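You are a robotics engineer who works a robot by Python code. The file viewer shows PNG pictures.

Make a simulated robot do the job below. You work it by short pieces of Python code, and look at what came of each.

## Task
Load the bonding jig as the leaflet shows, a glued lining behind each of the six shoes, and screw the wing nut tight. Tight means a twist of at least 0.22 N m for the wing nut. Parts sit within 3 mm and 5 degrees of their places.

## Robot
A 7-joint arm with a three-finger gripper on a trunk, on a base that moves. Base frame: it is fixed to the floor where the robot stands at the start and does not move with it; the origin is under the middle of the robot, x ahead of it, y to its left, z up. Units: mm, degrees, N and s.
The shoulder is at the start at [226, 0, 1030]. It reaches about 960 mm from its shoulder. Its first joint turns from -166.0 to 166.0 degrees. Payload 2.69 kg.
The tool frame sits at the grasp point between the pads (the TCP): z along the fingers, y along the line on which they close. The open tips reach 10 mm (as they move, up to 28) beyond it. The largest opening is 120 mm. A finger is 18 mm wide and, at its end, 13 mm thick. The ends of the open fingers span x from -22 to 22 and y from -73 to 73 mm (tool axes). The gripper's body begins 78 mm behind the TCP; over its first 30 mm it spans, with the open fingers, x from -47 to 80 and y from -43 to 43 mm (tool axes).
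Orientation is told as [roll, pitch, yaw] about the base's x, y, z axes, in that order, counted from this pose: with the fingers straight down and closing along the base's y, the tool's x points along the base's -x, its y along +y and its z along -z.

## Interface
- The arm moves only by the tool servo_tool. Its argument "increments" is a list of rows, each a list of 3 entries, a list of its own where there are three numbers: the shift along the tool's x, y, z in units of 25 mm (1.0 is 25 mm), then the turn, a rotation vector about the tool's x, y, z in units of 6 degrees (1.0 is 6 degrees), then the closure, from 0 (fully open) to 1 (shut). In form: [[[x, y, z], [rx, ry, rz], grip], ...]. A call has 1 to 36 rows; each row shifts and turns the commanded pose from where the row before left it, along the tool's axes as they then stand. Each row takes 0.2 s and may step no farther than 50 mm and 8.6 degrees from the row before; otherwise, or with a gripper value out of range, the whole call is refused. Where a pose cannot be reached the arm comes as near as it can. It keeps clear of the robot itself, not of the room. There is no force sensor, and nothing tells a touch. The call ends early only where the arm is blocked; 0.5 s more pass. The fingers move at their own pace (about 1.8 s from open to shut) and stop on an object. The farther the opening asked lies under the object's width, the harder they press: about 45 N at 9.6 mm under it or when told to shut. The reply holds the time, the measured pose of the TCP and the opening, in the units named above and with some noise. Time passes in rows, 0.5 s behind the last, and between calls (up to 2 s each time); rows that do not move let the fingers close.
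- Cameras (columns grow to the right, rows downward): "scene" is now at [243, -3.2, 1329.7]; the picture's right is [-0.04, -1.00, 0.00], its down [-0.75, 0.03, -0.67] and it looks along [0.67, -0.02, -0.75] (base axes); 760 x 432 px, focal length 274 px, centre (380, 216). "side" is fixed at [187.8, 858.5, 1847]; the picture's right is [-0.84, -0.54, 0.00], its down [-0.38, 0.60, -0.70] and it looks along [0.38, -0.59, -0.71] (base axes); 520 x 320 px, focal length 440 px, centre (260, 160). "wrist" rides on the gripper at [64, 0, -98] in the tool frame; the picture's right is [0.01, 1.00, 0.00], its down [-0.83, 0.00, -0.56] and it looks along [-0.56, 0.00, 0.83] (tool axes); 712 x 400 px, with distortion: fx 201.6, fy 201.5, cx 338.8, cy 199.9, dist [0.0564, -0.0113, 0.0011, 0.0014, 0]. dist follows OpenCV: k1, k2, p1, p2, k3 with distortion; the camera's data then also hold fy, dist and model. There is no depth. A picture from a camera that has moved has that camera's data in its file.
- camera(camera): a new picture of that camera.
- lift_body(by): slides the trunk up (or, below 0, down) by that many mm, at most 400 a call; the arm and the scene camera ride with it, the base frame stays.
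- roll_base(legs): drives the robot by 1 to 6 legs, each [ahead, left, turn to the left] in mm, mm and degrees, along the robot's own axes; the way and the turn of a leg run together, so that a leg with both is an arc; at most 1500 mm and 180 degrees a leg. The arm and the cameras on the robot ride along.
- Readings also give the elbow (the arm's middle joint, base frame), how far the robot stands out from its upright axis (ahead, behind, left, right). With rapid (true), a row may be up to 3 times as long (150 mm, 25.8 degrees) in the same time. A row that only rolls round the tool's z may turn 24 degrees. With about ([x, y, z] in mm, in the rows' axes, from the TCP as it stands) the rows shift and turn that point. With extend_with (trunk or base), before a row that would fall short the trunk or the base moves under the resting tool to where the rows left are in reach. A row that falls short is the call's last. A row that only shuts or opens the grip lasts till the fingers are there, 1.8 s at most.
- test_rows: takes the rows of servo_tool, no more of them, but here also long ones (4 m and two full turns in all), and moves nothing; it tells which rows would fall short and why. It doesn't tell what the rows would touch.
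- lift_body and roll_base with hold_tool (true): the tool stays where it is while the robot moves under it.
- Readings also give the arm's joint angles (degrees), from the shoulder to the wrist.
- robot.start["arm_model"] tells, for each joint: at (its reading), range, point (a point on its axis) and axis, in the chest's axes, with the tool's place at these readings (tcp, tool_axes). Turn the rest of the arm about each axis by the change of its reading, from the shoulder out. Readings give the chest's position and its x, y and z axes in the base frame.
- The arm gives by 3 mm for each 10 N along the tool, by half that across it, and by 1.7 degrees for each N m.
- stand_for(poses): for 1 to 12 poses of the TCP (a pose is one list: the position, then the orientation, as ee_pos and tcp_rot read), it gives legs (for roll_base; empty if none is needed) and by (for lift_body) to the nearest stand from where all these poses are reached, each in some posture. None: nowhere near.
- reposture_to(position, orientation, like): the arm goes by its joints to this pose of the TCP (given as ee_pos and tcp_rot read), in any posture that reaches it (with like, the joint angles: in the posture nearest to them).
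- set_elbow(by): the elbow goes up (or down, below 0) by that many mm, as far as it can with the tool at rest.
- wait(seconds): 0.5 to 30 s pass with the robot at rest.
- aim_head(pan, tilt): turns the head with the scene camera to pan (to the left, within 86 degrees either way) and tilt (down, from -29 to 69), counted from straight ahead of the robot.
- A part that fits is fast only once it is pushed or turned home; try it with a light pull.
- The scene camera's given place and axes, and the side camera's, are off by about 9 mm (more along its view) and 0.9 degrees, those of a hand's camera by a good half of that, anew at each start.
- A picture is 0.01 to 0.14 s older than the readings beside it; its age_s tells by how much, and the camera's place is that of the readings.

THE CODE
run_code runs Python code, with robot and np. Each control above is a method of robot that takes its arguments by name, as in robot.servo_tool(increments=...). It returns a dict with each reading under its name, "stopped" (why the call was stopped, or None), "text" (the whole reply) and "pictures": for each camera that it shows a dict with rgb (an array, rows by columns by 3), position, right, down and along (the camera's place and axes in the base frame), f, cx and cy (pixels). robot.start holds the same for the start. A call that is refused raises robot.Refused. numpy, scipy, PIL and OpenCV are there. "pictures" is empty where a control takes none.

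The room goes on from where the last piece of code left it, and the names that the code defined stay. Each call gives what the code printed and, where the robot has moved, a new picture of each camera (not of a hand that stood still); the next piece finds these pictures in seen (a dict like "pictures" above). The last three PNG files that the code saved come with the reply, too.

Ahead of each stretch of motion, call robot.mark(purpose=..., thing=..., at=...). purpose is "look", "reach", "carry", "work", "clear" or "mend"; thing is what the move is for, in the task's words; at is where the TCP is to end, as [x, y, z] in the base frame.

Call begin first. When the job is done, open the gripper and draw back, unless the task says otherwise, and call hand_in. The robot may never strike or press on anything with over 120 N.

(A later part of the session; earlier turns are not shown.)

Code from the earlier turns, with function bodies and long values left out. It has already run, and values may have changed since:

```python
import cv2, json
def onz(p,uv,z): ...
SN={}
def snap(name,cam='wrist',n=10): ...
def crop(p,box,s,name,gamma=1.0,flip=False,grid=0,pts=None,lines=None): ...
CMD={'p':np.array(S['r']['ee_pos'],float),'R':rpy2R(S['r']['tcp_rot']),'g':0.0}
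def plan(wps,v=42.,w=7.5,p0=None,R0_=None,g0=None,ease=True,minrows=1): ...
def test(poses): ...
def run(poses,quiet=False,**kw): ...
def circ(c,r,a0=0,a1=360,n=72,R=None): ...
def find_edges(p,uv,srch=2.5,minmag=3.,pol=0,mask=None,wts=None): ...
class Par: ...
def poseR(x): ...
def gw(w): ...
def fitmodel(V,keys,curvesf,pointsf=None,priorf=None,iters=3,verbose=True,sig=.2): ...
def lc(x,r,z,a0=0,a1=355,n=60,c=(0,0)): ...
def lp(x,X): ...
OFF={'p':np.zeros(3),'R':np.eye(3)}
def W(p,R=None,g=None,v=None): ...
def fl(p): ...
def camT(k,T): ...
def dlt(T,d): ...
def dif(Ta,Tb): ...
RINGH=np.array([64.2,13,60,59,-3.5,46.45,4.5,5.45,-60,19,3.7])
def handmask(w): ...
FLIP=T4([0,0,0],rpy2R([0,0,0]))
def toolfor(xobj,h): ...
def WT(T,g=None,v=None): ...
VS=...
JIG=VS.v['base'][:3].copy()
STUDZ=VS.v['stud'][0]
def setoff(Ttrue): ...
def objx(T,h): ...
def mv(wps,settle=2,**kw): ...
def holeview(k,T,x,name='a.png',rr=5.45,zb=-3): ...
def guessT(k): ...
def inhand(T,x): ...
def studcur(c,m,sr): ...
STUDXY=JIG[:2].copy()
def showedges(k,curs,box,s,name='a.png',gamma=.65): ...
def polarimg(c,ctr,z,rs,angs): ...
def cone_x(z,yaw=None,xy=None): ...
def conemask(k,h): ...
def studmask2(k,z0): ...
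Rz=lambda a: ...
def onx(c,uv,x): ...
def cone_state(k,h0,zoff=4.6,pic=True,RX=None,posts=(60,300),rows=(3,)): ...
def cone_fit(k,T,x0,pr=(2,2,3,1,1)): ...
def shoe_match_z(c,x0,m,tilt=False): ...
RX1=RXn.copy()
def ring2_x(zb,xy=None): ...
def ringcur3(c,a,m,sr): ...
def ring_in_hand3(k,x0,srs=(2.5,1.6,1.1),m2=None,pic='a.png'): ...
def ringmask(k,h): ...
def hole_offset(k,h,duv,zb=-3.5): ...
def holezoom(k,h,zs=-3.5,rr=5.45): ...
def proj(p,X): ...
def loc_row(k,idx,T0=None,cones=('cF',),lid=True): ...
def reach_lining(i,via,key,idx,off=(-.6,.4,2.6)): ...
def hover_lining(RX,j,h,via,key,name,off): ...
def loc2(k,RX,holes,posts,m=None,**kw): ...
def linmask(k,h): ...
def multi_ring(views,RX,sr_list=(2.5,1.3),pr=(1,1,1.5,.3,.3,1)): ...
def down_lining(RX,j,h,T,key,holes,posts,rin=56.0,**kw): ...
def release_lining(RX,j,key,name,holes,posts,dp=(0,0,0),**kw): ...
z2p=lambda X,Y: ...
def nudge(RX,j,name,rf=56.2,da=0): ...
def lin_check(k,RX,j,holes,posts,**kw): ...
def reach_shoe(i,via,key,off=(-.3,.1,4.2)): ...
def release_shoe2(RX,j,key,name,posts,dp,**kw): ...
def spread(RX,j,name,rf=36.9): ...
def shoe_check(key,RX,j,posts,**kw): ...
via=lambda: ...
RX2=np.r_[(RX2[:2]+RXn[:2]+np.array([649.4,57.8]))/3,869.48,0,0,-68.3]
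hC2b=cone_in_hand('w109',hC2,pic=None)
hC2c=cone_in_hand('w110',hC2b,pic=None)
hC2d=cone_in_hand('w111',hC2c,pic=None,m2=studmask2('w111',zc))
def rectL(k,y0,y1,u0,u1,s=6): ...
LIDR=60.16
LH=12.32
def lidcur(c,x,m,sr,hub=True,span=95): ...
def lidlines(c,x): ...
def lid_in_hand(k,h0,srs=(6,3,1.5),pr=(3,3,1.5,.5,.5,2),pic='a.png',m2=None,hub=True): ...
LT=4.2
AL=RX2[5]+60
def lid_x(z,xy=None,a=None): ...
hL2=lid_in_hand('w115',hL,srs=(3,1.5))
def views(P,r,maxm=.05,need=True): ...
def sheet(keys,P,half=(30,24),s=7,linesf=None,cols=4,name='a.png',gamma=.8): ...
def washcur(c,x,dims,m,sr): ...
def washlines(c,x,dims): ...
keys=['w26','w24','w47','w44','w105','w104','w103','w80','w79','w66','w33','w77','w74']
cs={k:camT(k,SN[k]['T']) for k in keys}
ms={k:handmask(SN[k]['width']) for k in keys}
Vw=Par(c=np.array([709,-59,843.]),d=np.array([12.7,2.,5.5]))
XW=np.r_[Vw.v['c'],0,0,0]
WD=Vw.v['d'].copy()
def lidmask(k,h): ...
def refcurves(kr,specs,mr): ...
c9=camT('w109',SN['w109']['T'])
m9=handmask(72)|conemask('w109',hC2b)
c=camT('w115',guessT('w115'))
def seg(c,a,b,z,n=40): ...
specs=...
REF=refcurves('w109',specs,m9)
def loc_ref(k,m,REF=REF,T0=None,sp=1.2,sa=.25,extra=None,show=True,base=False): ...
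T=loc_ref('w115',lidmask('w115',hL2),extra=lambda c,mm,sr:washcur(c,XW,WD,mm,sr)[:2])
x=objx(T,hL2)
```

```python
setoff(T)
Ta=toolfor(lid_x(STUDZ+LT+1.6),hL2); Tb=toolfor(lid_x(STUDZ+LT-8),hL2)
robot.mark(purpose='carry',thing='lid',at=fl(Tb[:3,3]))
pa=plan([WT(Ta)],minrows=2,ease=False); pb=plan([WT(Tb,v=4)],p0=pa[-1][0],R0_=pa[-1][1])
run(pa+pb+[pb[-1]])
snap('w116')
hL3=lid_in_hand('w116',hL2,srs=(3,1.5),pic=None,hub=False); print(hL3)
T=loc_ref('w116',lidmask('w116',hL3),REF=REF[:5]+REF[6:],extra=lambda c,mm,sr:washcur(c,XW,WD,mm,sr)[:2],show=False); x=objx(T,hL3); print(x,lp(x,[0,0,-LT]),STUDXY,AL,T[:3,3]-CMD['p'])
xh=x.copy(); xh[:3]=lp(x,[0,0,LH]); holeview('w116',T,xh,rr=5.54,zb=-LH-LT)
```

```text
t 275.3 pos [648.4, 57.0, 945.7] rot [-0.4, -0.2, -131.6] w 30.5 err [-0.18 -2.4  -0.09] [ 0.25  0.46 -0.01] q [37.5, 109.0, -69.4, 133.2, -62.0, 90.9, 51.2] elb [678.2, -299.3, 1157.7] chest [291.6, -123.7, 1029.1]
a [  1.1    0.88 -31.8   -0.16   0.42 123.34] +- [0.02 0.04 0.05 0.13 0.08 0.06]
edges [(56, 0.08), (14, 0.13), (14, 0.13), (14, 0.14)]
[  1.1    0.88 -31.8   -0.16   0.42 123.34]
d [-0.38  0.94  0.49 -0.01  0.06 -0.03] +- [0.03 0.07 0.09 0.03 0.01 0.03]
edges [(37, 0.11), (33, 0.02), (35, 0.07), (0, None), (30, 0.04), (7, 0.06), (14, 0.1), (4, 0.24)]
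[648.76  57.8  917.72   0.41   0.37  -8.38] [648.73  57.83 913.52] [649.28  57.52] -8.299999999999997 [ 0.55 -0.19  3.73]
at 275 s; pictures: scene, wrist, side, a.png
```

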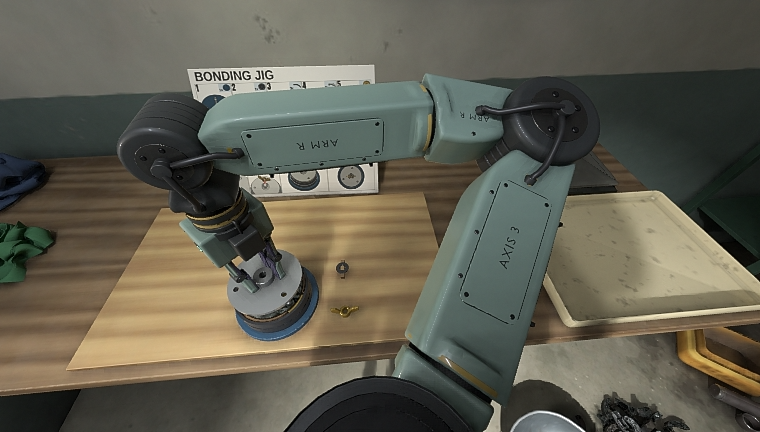

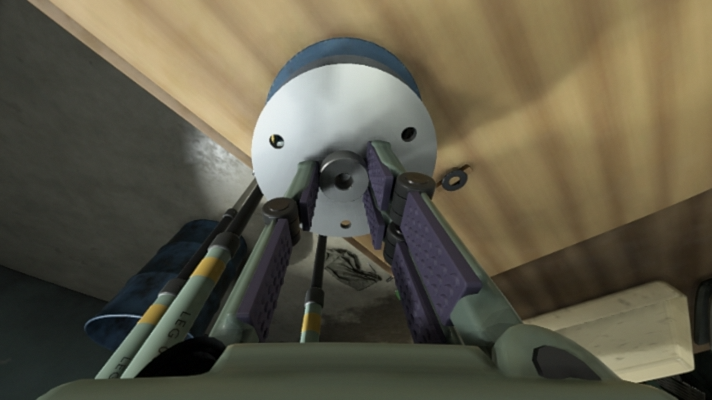

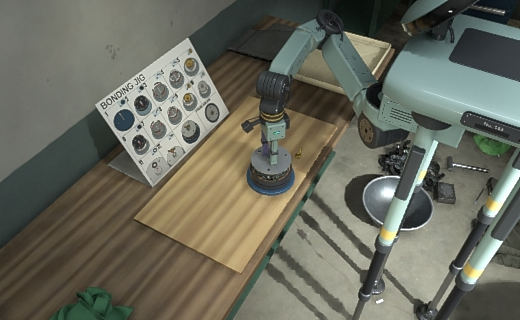

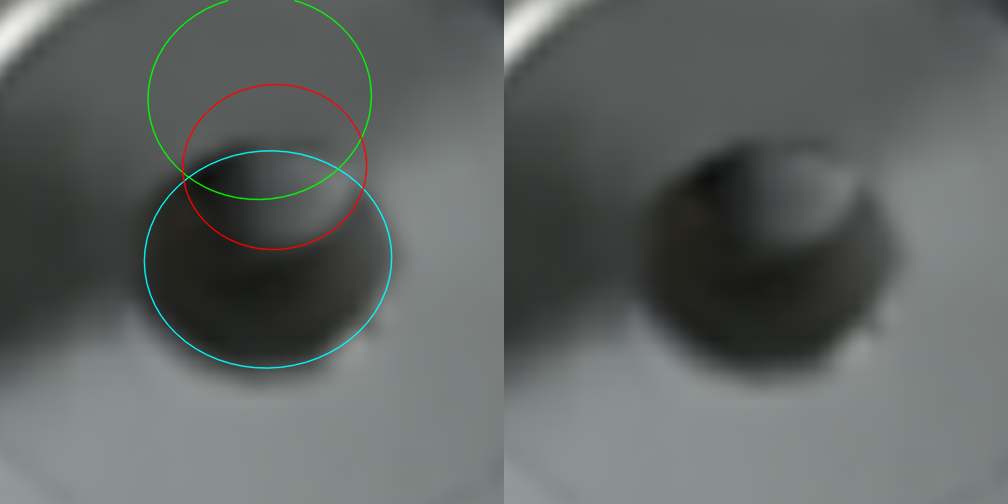

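```python
setoff(T); OFF['p']+=np.array([0.1,0.1,0.2])
Tb=toolfor(lid_x(889.8,xy=(STUDXY+RX2[:2])/2),hL3); Ta=toolfor(lid_x(897,xy=(STUDXY+RX2[:2])/2),hL3)
robot.mark(purpose='carry',thing='lid',at=fl(Tb[:3,3]))
mv([WT(Ta,v=8),WT(Tb,v=3)],settle=1)
snap('w117')
hL4=lid_in_hand('w117',hL3,srs=(3,1.5),pic='b.png',hub=False); print(hL4)
T=loc_ref('w117',lidmask('w117',hL4),REF=REF[:5],extra=lambda c,mm,sr:washcur(c,XW,WD,mm,sr)[:2]+studcur(c,handmask(30),sr),show=False); x=objx(T,hL4); print(x,lp(x,[0,0,-LT]),STUDXY,AL,T[:3,3]-CMD['p'])
crop(SN['w117'],(230,20,470,260),5,'b.png',gamma=.9)
```

```text
t 277.2 pos [648.6, 58.2, 920.7] rot [0.1, -0.2, -131.5] w 30.5 err [-0.02 -1.22  3.04] [0.33 0.46 0.01] q [36.8, 107.2, -73.3, 135.2, -66.1, 89.3, 52.4] elb [686.3, -301.6, 1146.9] chest [292.1, -124.6, 1030.8]
a [  1.07   0.87 -31.83  -0.05   0.36 123.36] +- [0.02 0.04 0.05 0.14 0.08 0.06]
edges [(59, 0.08), (14, 0.18), (14, 0.11), (14, 0.19)]
[  1.07   0.87 -31.83  -0.05   0.36 123.36]
d [-0.18  0.22  0.45 -0.01  0.03  0.16] +- [0.03 0.04 0.06 0.02 0.01 0.03]
edges [(40, 0.09), (29, 0.13), (35, 0.07), (0, None), (27, 0.09), (13, 0.5), (9, 0.75), (9, 0.12)]
[649.02  57.67 891.53  -0.03   0.01  -8.08] [649.02  57.67 887.33] [649.28  57.52] -8.299999999999997 [ 0.57 -0.18  5.7 ]
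at 277 s; pictures: scene, wrist, side, b.png
```

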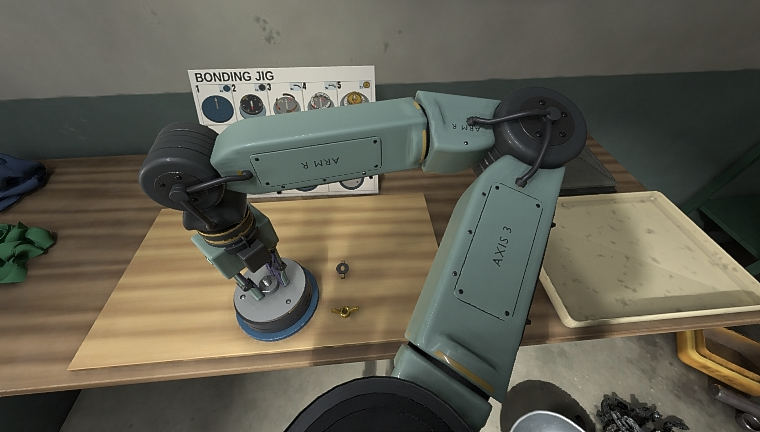

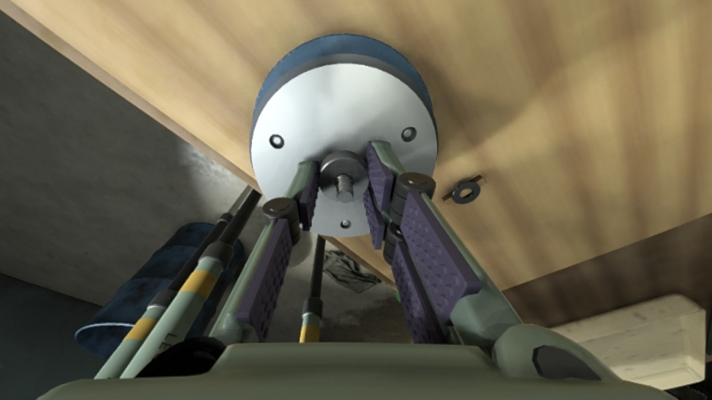

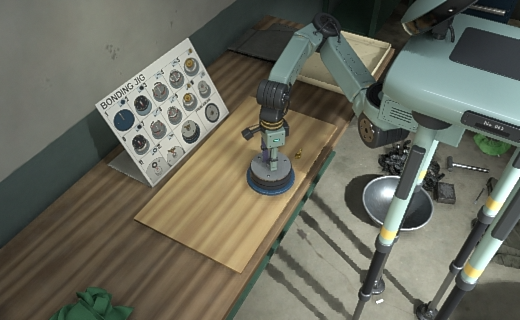

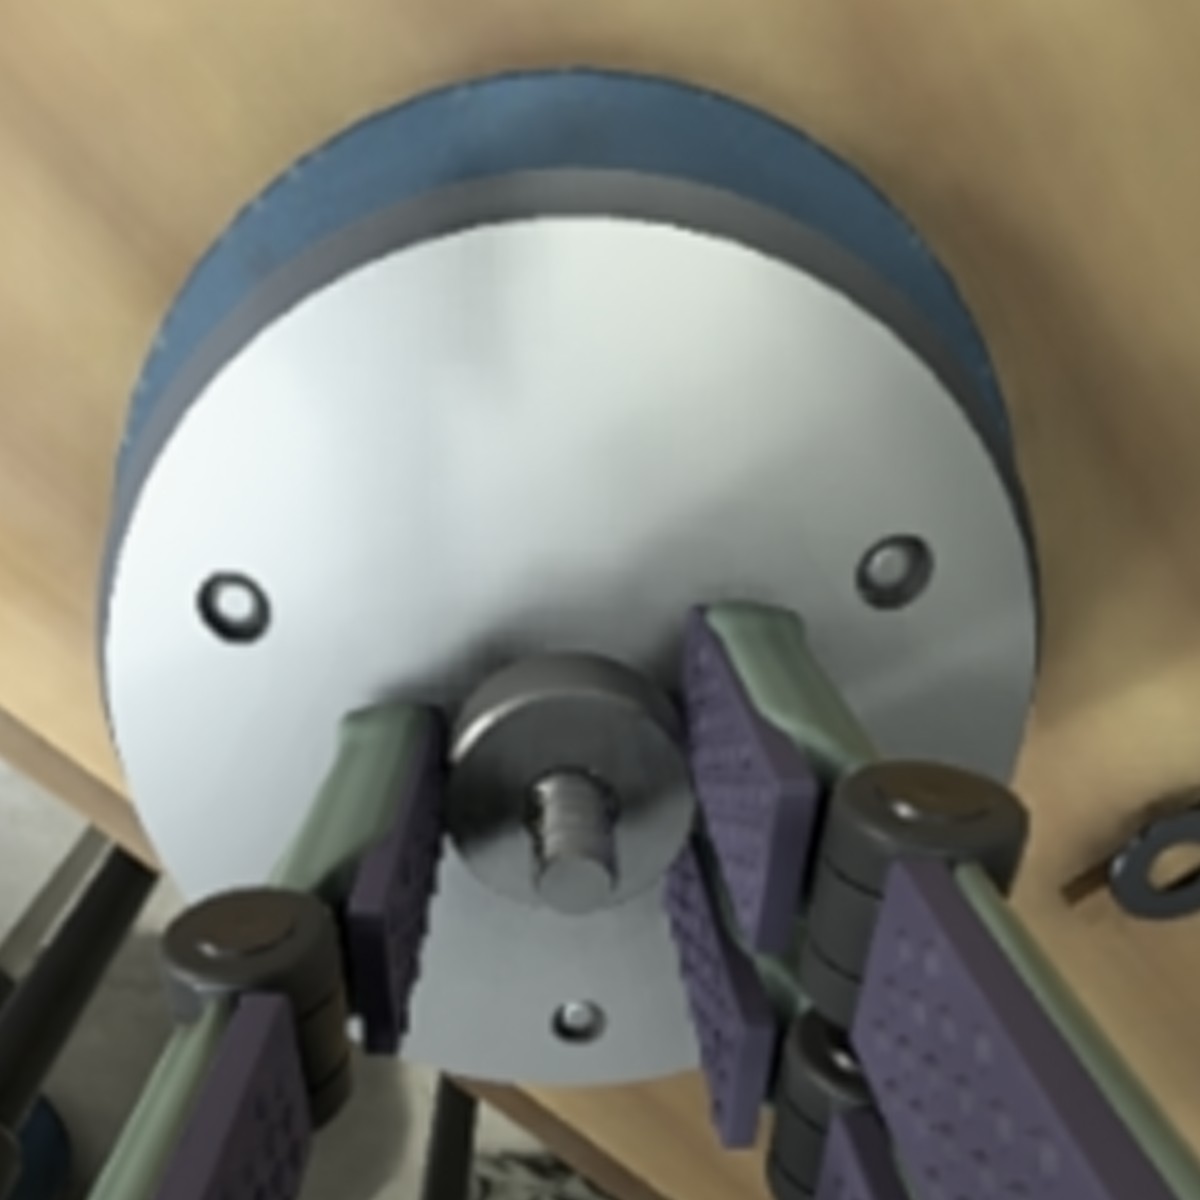

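```python
p=CMD['p'].copy(); R=CMD['R'].copy(); g=CMD['g']
robot.mark(purpose='work',thing='lid',at=fl(T[:3,3]))
run([(p+[0,0,-1.5],R,g),(p+[0,0,-1.5],R,g)])
snap('w118')
hL5=lid_in_hand('w118',hL4,srs=(3,1.5),pic=None,hub=False); print(hL5)
T=loc_ref('w118',lidmask('w118',hL5),REF=REF[:5],extra=lambda c,mm,sr:washcur(c,XW,WD,mm,sr)[:2]+studcur(c,handmask(30),sr),show=False); x=objx(T,hL5); print(x,T[:3,3]-CMD['p'])
```

```text
t 277.7 pos [648.6, 58.2, 920.4] rot [0.0, -0.2, -131.5] w 30.5 err [-0.02 -1.22  4.24] [0.39 0.53 0.01] q [36.8, 107.1, -73.4, 135.2, -66.1, 89.2, 52.3] elb [686.3, -301.6, 1146.9] chest [291.9, -124.7, 1031.0]
a [  1.08   0.86 -31.8   -0.     0.34 123.38] +- [0.02 0.04 0.05 0.14 0.08 0.06]
edges [(59, 0.08), (14, 0.17), (14, 0.13), (13, 0.17)]
[  1.08   0.86 -31.8   -0.     0.34 123.38]
d [-0.09  0.16  1.08  0.07  0.09  0.19] +- [0.03 0.04 0.06 0.02 0.01 0.03]
edges [(40, 0.09), (29, 0.15), (35, 0.08), (0, None), (27, 0.09), (13, 0.52), (11, 1.12), (9, 0.26)]
[649.03  57.7  891.35   0.05   0.1   -8.02] [ 0.66 -0.23  6.99]
at 278 s; pictures: scene, wrist, side
```

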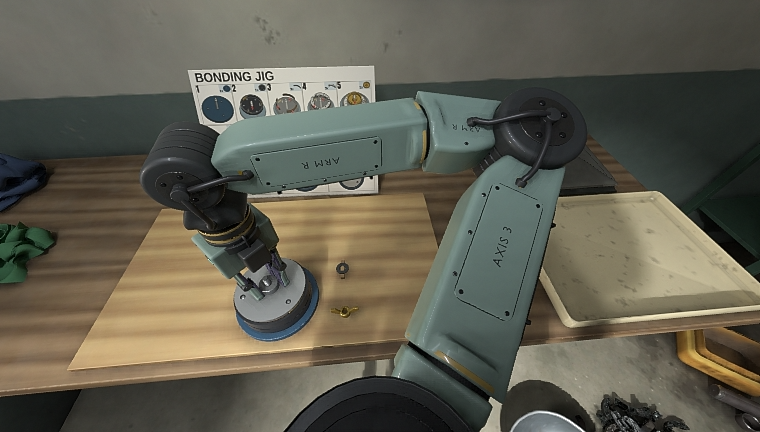

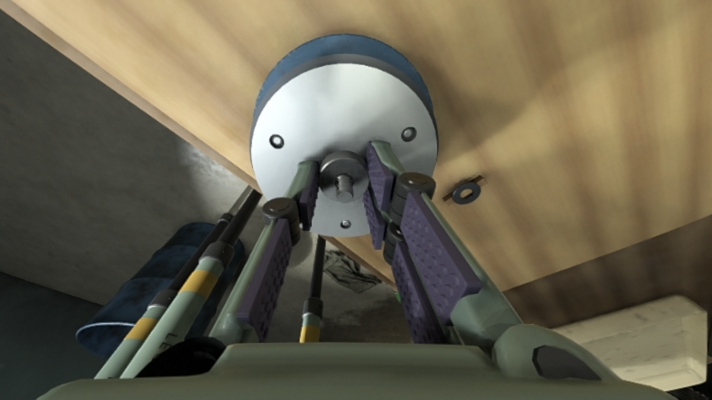

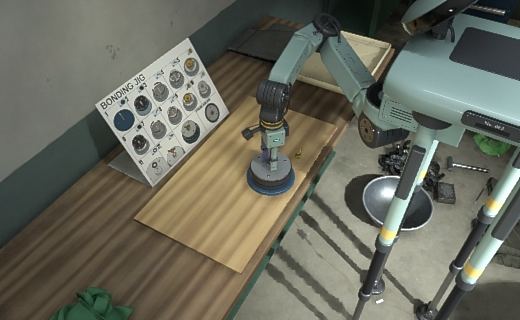

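```python
XLID=x.copy()
p=CMD['p'].copy(); R=CMD['R'].copy()
rel=[(p+[0,0,2.5],R,gw(34)),(p+[0,0,4.5],R,gw(42))]
OFF['p']=np.array([.3,-.8,3.9]); OFF['R']=np.eye(3)
p0=rel[-1][0]+OFF['p']; pw=np.r_[XW[:2],871.]
wps=[W([*p0[:2],945],[0,0,-131.5],gw(44)),W([*p0[:2]+[2,-3],961],[0,0,-120],gw(44)),W([685,-12,961],[0,0,-72],gw(43)),W([706,-54,925],[0,0,-28],gw(42)),W([*pw[:2],888],[0,0,0],gw(42)),W(pw,None,gw(42),v=10)]
ps=plan(wps,p0=rel[-1][0],R0_=R,g0=gw(42),w=8.2); test(rel+ps)
```

```text
23 rows: every row is in reach
at 278 s; pictures: scene, wrist, side
```

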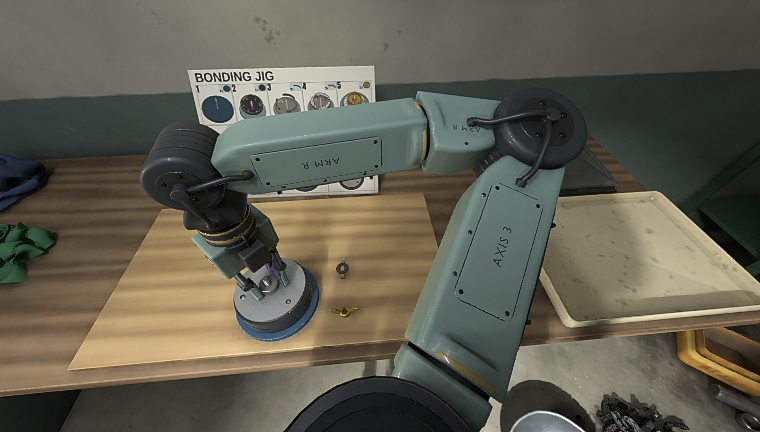

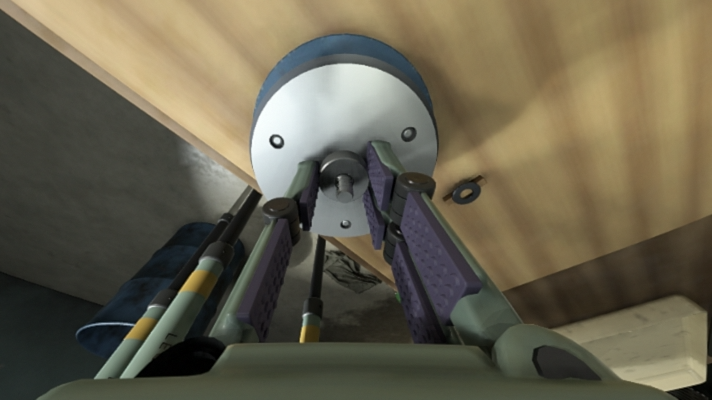

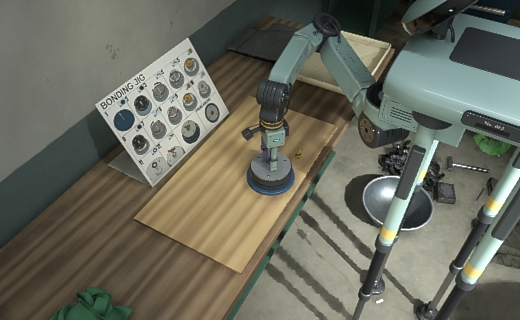

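```python
robot.mark(purpose='clear',thing='lid',at=fl(rel[-1][0]))
run(rel,quiet=True)
robot.mark(purpose='reach',thing='washer',at=fl(pw))
run(ps+[ps[-1]])
snap('w119')
WD=np.array([12.85,2.0,5.5]); XW[2]=842.2
def wash_in_hand(k,h0,srs=(6,3,1.5),pr=(3,3,1.5,.4,.4),pic='a.png',m2=None):
    c=camT(k,FLIP); m=handmask(SN[k]['width']); Vv=Par(a=np.array(h0[:5],float))
    if m2 is not None: m=m|m2
    for sr in srs: fitmodel(Vv,['a'],lambda v:washcur(c,np.r_[v['a'],0],WD,m,sr),None,lambda v:(v['a']-h0[:5])/np.array(pr),iters=2,verbose=sr==srs[-1])
    h=np.r_[Vv.v['a'],0]
    if pic: crop(SN[k],(285,115,405,205),10,pic,gamma=.8,lines=washlines(c,h,WD))
    return h
Tg=guessT('w119'); h0=inhand(Tg,XW); print(Tg[:3,3],h0)
h119=wash_in_hand('w119',h0); print(h119)
```

```text
t 283.2 pos [711.1, -59.8, 868.1] rot [0.1, 0.1, 0.0] w 42.2 err [ 1.5  -0.93  1.  ] [ 0.1  0.1 -0. ] q [57.2, 93.9, -77.7, 136.1, -78.1, 95.6, -100.0] elb [616.0, -405.7, 1062.6] chest [292.2, -124.7, 1030.9]
[709.42 -59.45 871.08] [  0.58  -0.23 -28.88  -0.03  -0.18   0.03]
a [  1.82   0.23 -29.88   0.07  -0.06] +- [0.17 0.05 0.34 0.37 0.38]
edges [(20, 0.08), (16, 0.14), (7, 0.23), (8, 0.28)]
[  1.82   0.23 -29.88   0.07  -0.06   0.  ]
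at 283 s; pictures: scene, wrist, side, a.png
```

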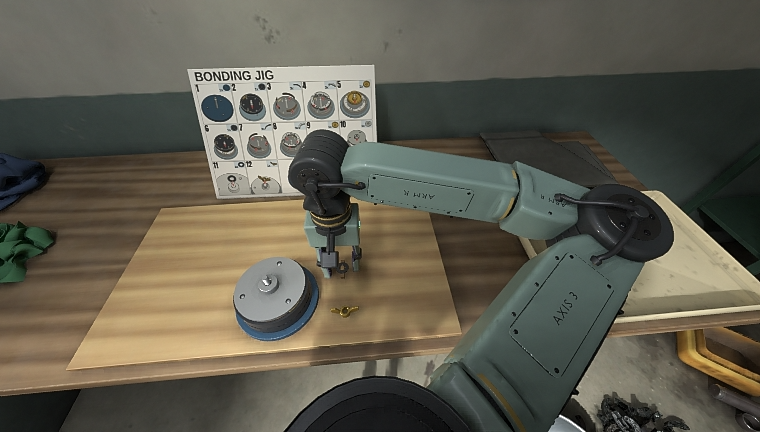

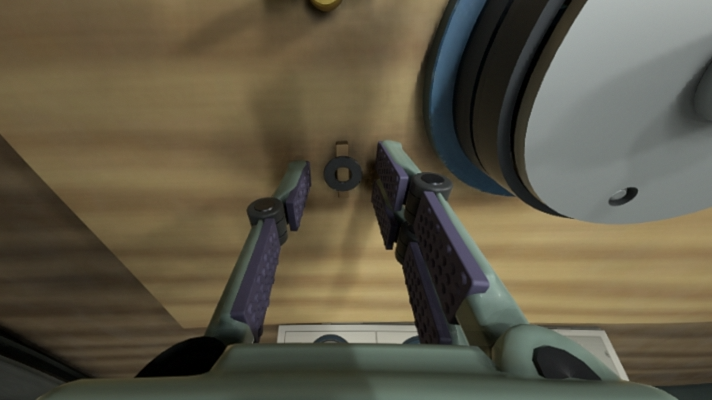

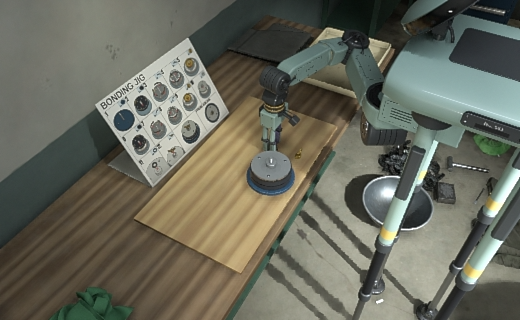

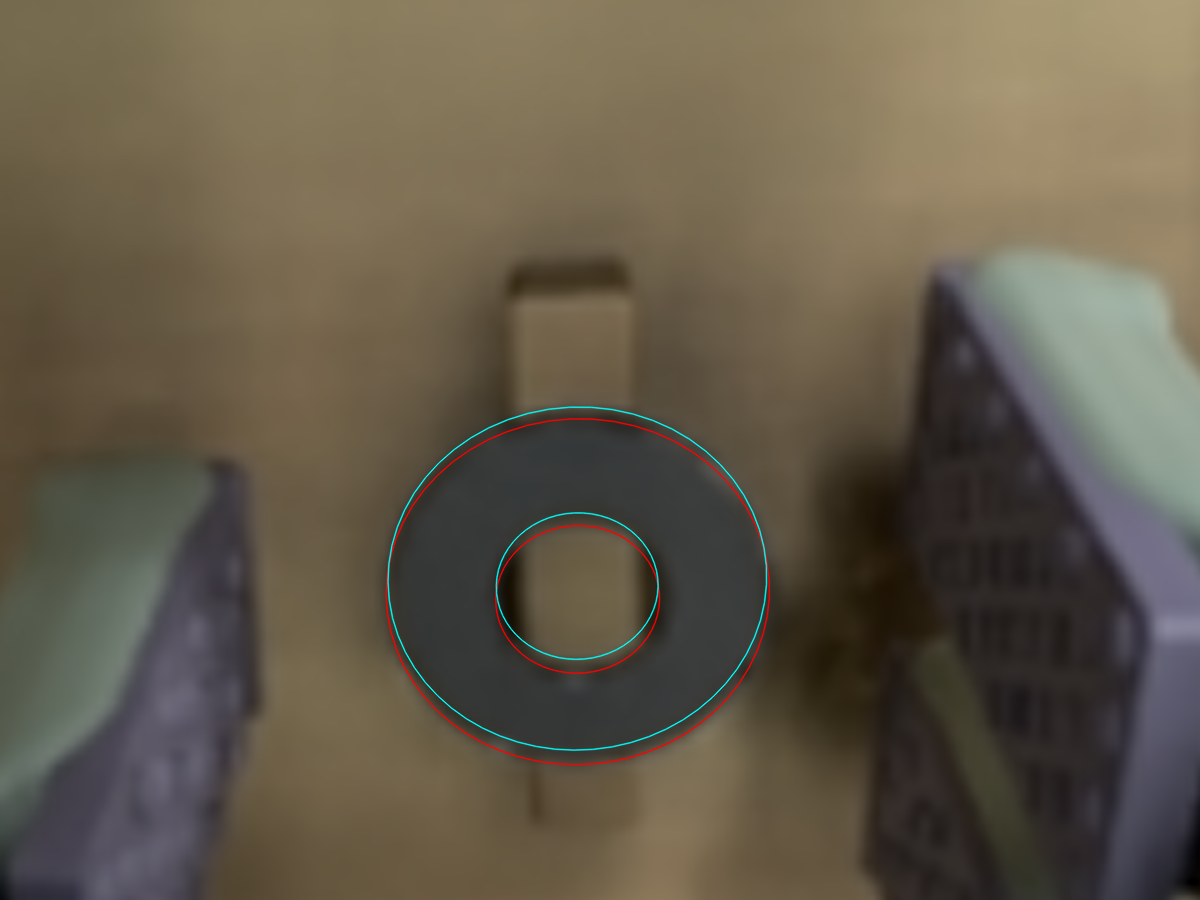

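```python
crop(SN['w119'],(410,0,712,240),5,'b.png',gamma=.55)
dp=np.array([1.55-.7,0,-5.2]); p=CMD['p']+dp; R=CMD['R'].copy(); pm=CMD['p']+dp*.65
robot.mark(purpose='reach',thing='washer',at=fl(p))
run([(pm,R,gw(38)),(p,R,gw(34)),(p,R,gw(29)),(p,R,gw(24)),(p,R,gw(18)),(p,R,gw(18))])
snap('w120')
hW=wash_in_hand('w120',np.r_[.7,.3,-24.3,0,0,0],pr=(3,3,1.,2,2)); print(hW)
```

```text
t 285.0 pos [710.5, -60.5, 861.8] rot [0.1, 0.1, -0.1] w 24.6 err [ 0.05 -1.63 -0.1 ] [ 0.1  0.1 -0.1] q [57.3, 93.5, -78.7, 136.3, -79.2, 95.2, -100.0] elb [612.6, -406.3, 1058.0] chest [292.1, -124.7, 1030.9]
a [  1.7    0.66 -24.51   0.36  -2.2 ] +- [0.34 0.08 0.7  1.08 1.03]
edges [(13, 0.1), (13, 0.2), (6, 0.06), (8, 0.51)]
[  1.7    0.66 -24.51   0.36  -2.2    0.  ]
at 285 s; pictures: scene, wrist, side, b.png, a.png
```

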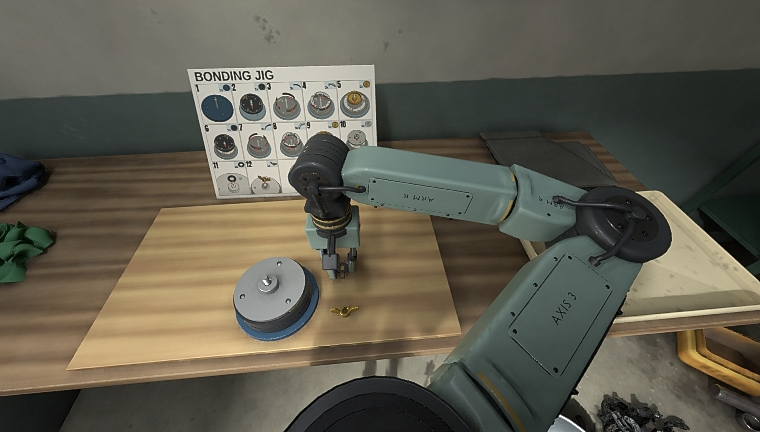

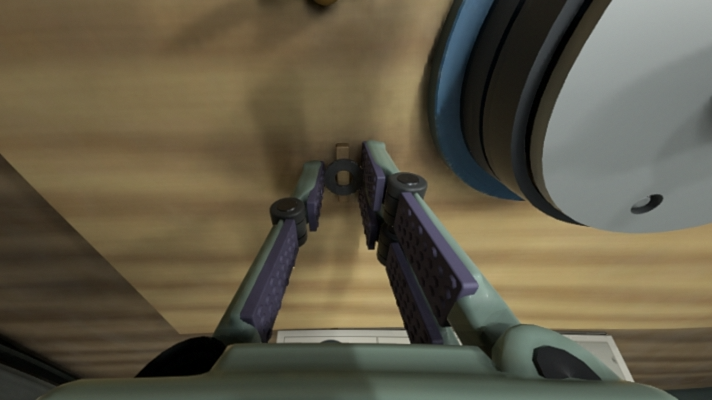

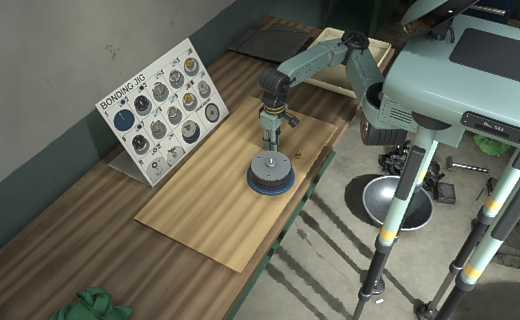

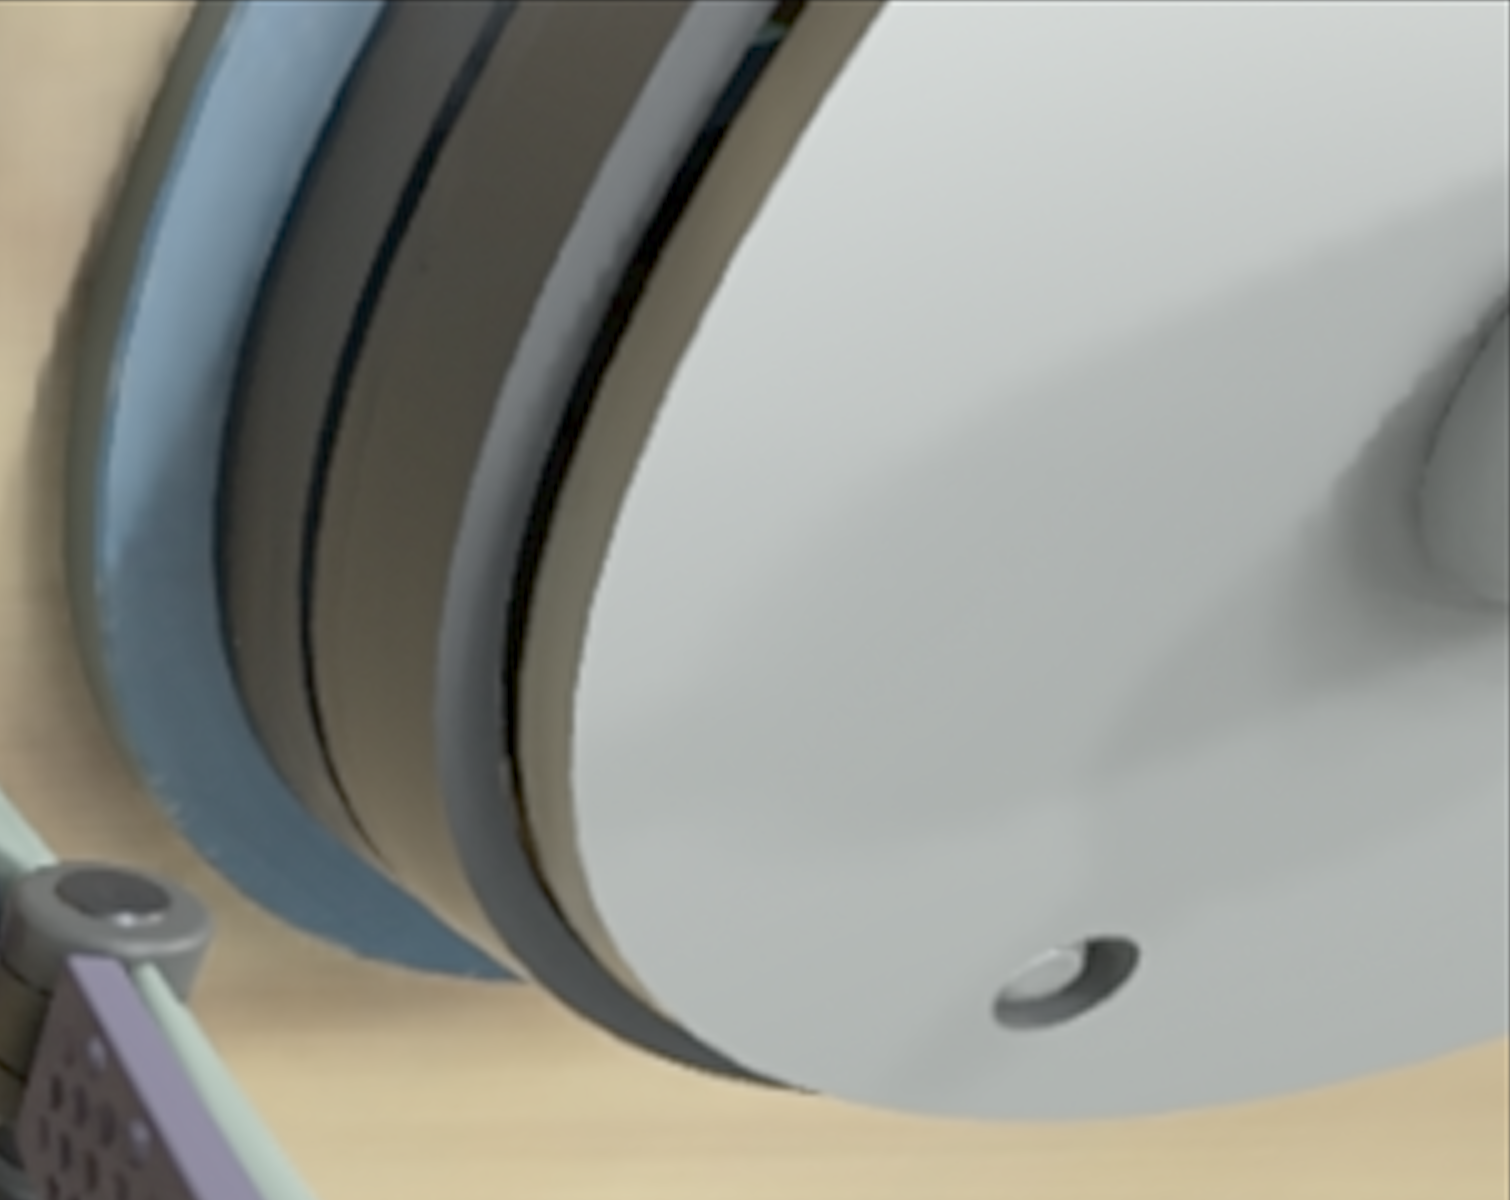

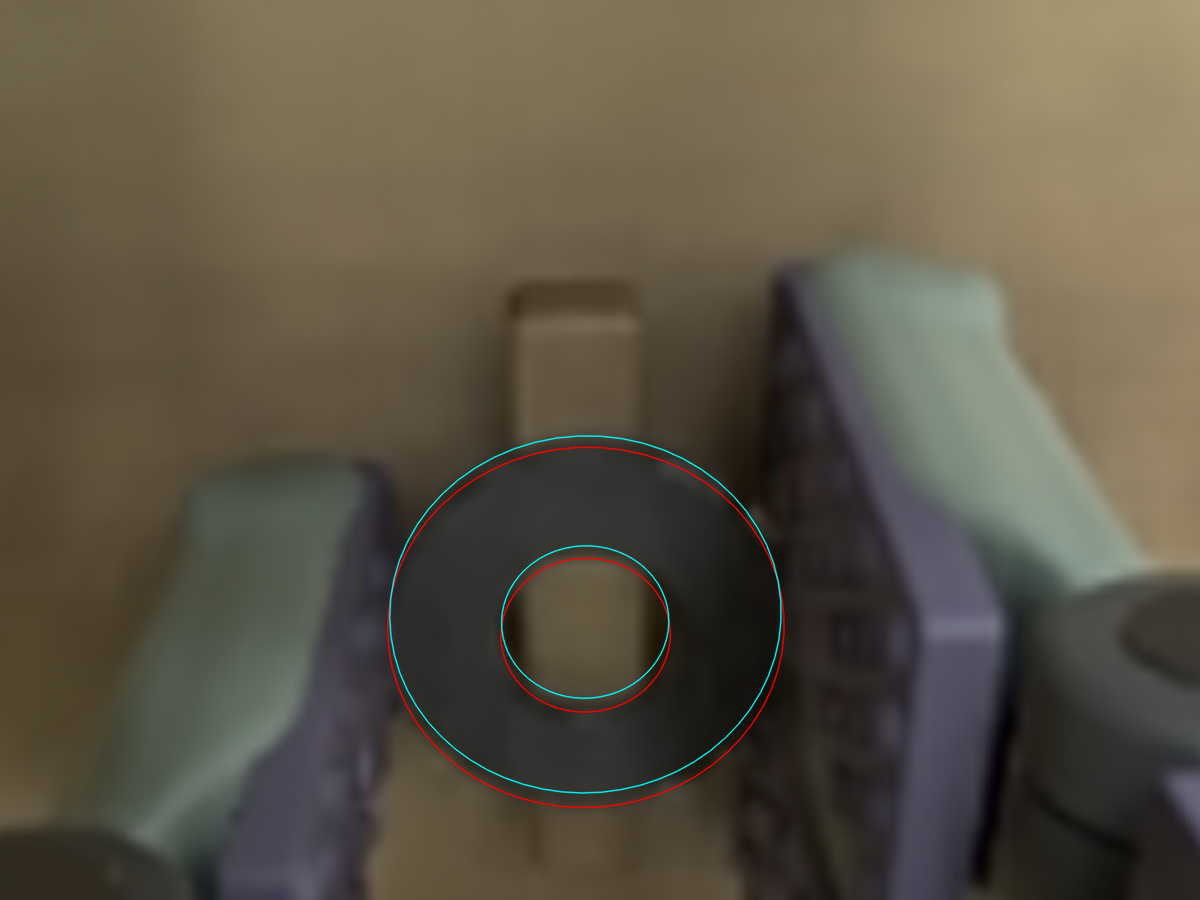

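```python
print(RINGH, RX2)
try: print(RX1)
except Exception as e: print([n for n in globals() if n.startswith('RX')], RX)
k='w119'; T0=guessT(k); mm=handmask(42)
Vv=Par(d=np.zeros(6),z=np.array([890.3,886.2,RX2[2]+RINGH[1],866.5,864.0]),t=np.zeros(2))
C2=RX2[:2]
def cur(v,sr):
    c=camT(k,dlt(T0,v['d'])); cp=c['position']; a=np.degrees(np.arctan2(cp[1]-JIG[1],cp[0]-JIG[0])); kw=dict(mask=mm,srch=sr,minmag=1.); z=v['z']
    xl=np.r_[C2,z[0],v['t'],0]
    return [(c,circ(VS.v['base'][:3],74.9,a-20,a+75,30),kw),(c,lc(xl,LIDR,0,a-20,a+110,50),kw),(c,lc(xl,LIDR,z[1]-z[0],a-20,a+45,30),dict(kw,srch=min(sr,1.5))),(c,circ([*C2,z[2]],RINGH[0],a-20,a+75,30),kw),
            (c,circ([*C2,z[3]],RINGH[0],a-20,a+45,30),dict(kw,srch=min(sr,1.2))),(c,circ([*C2,z[4]],RINGH[0],a-20,a+45,30),dict(kw,srch=min(sr,1.2)))]+washcur(c,XW,WD,mm,sr)[:2]
for sr in (4,2,1.3): fitmodel(Vv,['d','z','t'],lambda v:cur(v,sr),None,lambda v:np.r_[v['d']/np.array([1]*3+[.2]*3),v['t']/.5],iters=2,verbose=sr<1.5)
showedges(k,cur(Vv.v,1.3),(410,0,712,240),5,gamma=.55)
```

```text
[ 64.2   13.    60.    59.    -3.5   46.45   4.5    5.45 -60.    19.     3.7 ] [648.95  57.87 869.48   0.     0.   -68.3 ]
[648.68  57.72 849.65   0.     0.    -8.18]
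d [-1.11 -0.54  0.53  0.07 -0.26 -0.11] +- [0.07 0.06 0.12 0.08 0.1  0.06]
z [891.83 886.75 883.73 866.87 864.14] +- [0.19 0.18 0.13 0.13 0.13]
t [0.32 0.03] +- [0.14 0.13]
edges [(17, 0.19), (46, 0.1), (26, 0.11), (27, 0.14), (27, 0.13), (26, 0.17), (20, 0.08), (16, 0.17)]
at 285 s; pictures: a.png
```

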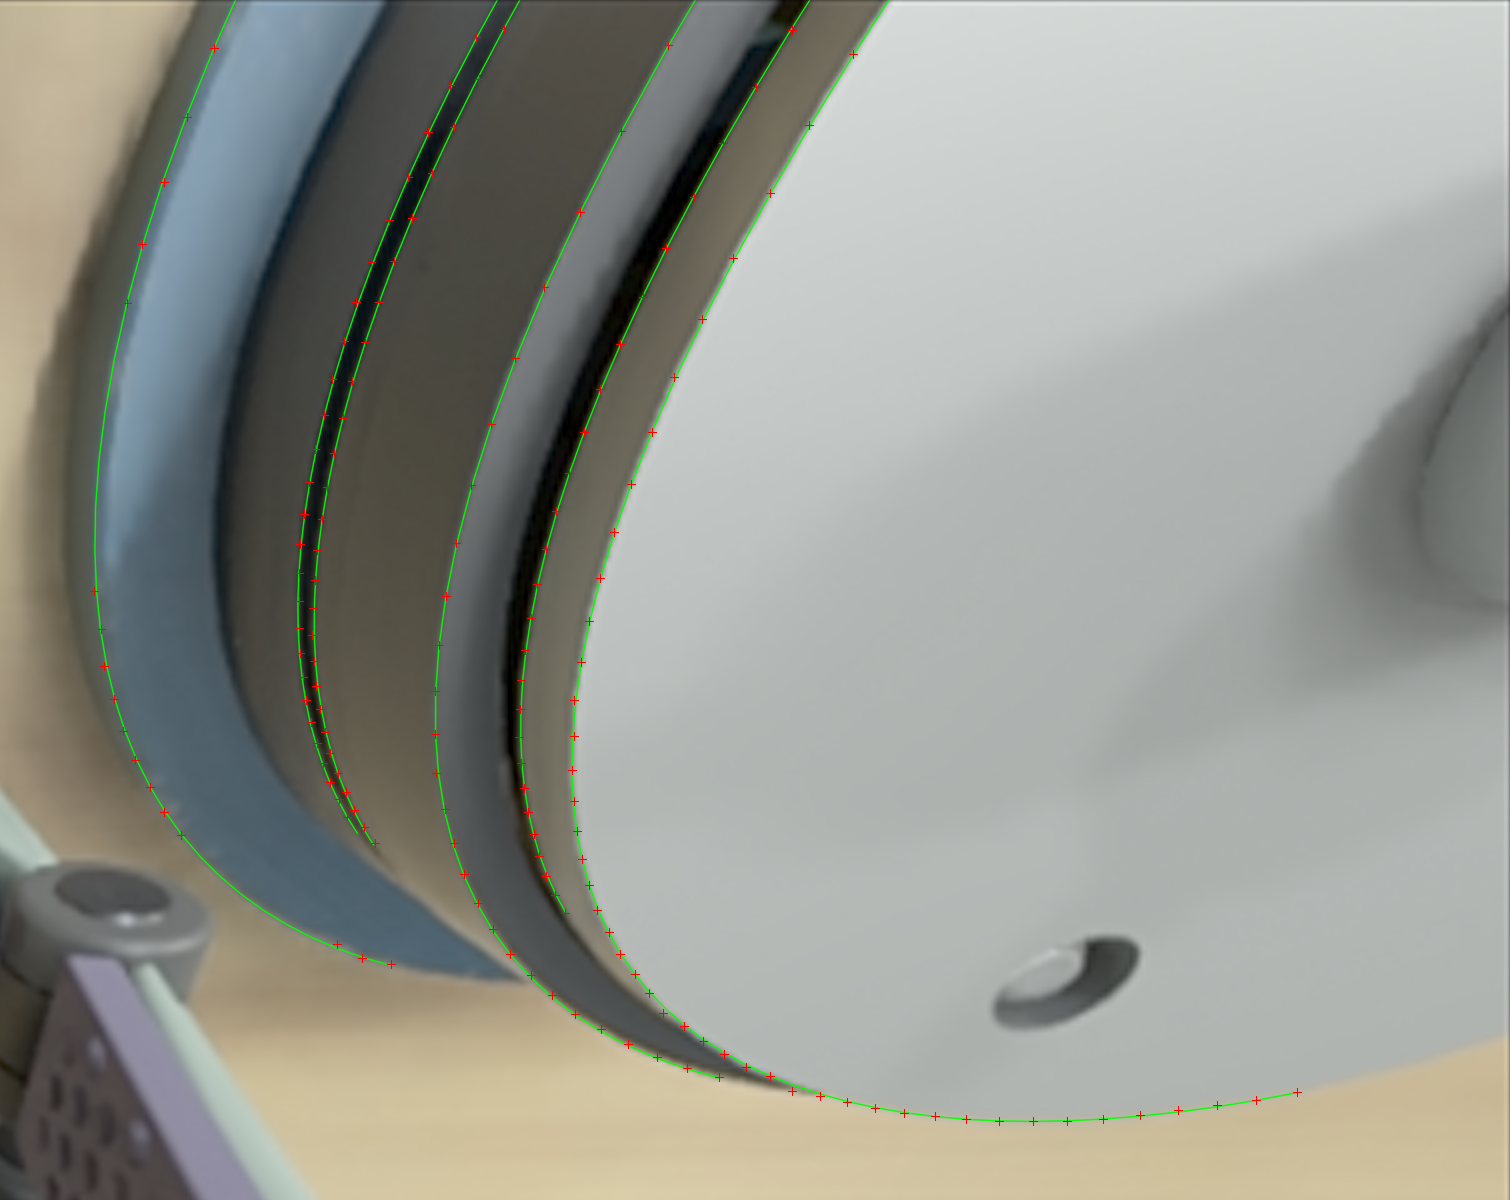

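```python
XLID=np.r_[649.05,57.7,891.2,0,0,-8.1]
hW=np.array([1.6,.66,-24.4,0,0,0])
def wash_x(z,yaw,xy=None): return np.r_[STUDXY if xy is None else xy,z,0,0,yaw]
OFF['p']=np.array([-.2,-.5,3.9]); OFF['R']=np.eye(3); yaww=40
Th=toolfor(wash_x(STUDZ+2+2.5,yaww),hW); print(Th[:3,3])
p0=CMD['p']+OFF['p']
wps=[W(p0+[0,0,20]),W([706,-52,925],[0,0,8]),W([684,-8,962],[0,0,22]),W([*Th[:2,3]+[2,-4],961],[0,0,38]),WT(Th,v=9)]
ps=plan(wps,v=36); test(ps)
robot.mark(purpose='carry',thing='washer',at=fl(Th[:3,3]))
run(ps+[ps[-1]]*2)
snap('w121')
hW2=wash_in_hand('w121',hW,srs=(3,1.5),pr=(2,2,.7,2,2)); print(hW2)
def washmask(k,h):
    m=np.zeros((400,712),np.uint8); c=camT(k,FLIP)
    cv2.fillConvexPoly(m,cv2.convexHull(np.round(proj(c,np.vstack([lc(h,13.6,0),lc(h,13.6,-2.5)]))).astype(np.int32)),1); return cv2.dilate(m,np.ones((3,3),np.uint8))>0
def loc_lid(k,m,sp=1.2,sa=.15,base=True,stud=False,show=True,T0=None):
    T0=guessT(k) if T0 is None else T0; Vv=Par(d=np.zeros(6)); m0=handmask(SN[k]['width']); mm=m|m0
    def cur(v,sr):
        c=camT(k,dlt(T0,v['d'])); cp=c['position']; a=np.degrees(np.arctan2(cp[1]-JIG[1],cp[0]-JIG[0]))
        o=lidcur(c,XLID,mm,sr,hub=False)
        if base: o+=[(c,circ(VS.v['base'][:3],74.9,a-60,a+60,30),dict(mask=mm,srch=sr))]
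        if stud: o+=studcur(c,m0,sr)
        return o
    for sr in (4,2,1.3): fitmodel(Vv,['d'],lambda v:cur(v,sr),None,lambda v:v['d']/np.array([sp]*3+[sa]*3),iters=2,verbose=sr<1.5)
    T=dlt(T0,Vv.v['d']); SN[k]['T']=T; SN[k]['cur']=cur(Vv.v,1.3)
    if show: showedges(k,SN[k]['cur'],(230,20,460,240),4,name='b.png')
    return T
T=loc_lid('w121',washmask('w121',hW2)); x=objx(T,hW2); print(x,STUDXY,T[:3,3]-CMD['p'])
holeview('w121',T,x,name='c.png',rr=5.5,zb=-2)
```

```text
[648.48  55.99 950.1 ]
9 rows: every row is in reach
t 287.4 pos [649.1, 55.0, 947.0] rot [0.2, -0.2, 40.3] w 24.6 err [ 0.42 -1.49  0.8 ] [ 0.28 -0.02  0.3 ] q [36.2, 104.0, -67.3, 133.6, -64.3, 95.7, -118.5] elb [689.8, -302.0, 1129.1] chest [292.1, -124.6, 1031.3]
a [  2.11   1.51 -24.37  -4.8    3.43] +- [0.3  0.1  0.59 1.08 0.79]
edges [(14, 0.11), (12, 0.28), (6, 0.85), (8, 0.68)]
[  2.11   1.51 -24.37  -4.8    3.43   0.  ]
d [ 0.78 -0.59 -0.04  0.16 -0.2   0.18] +- [0.09 0.09 0.08 0.06 0.06 0.08]
edges [(60, 0.08), (0, None), (0, None), (14, 0.06), (30, 0.09)]
[649.18  57.14 925.93  -5.55  -0.65  40.32] [649.28  57.52] [-0.2  -2.01  4.09]
at 287 s; pictures: scene, wrist, side, a.png, b.png, c.png
```

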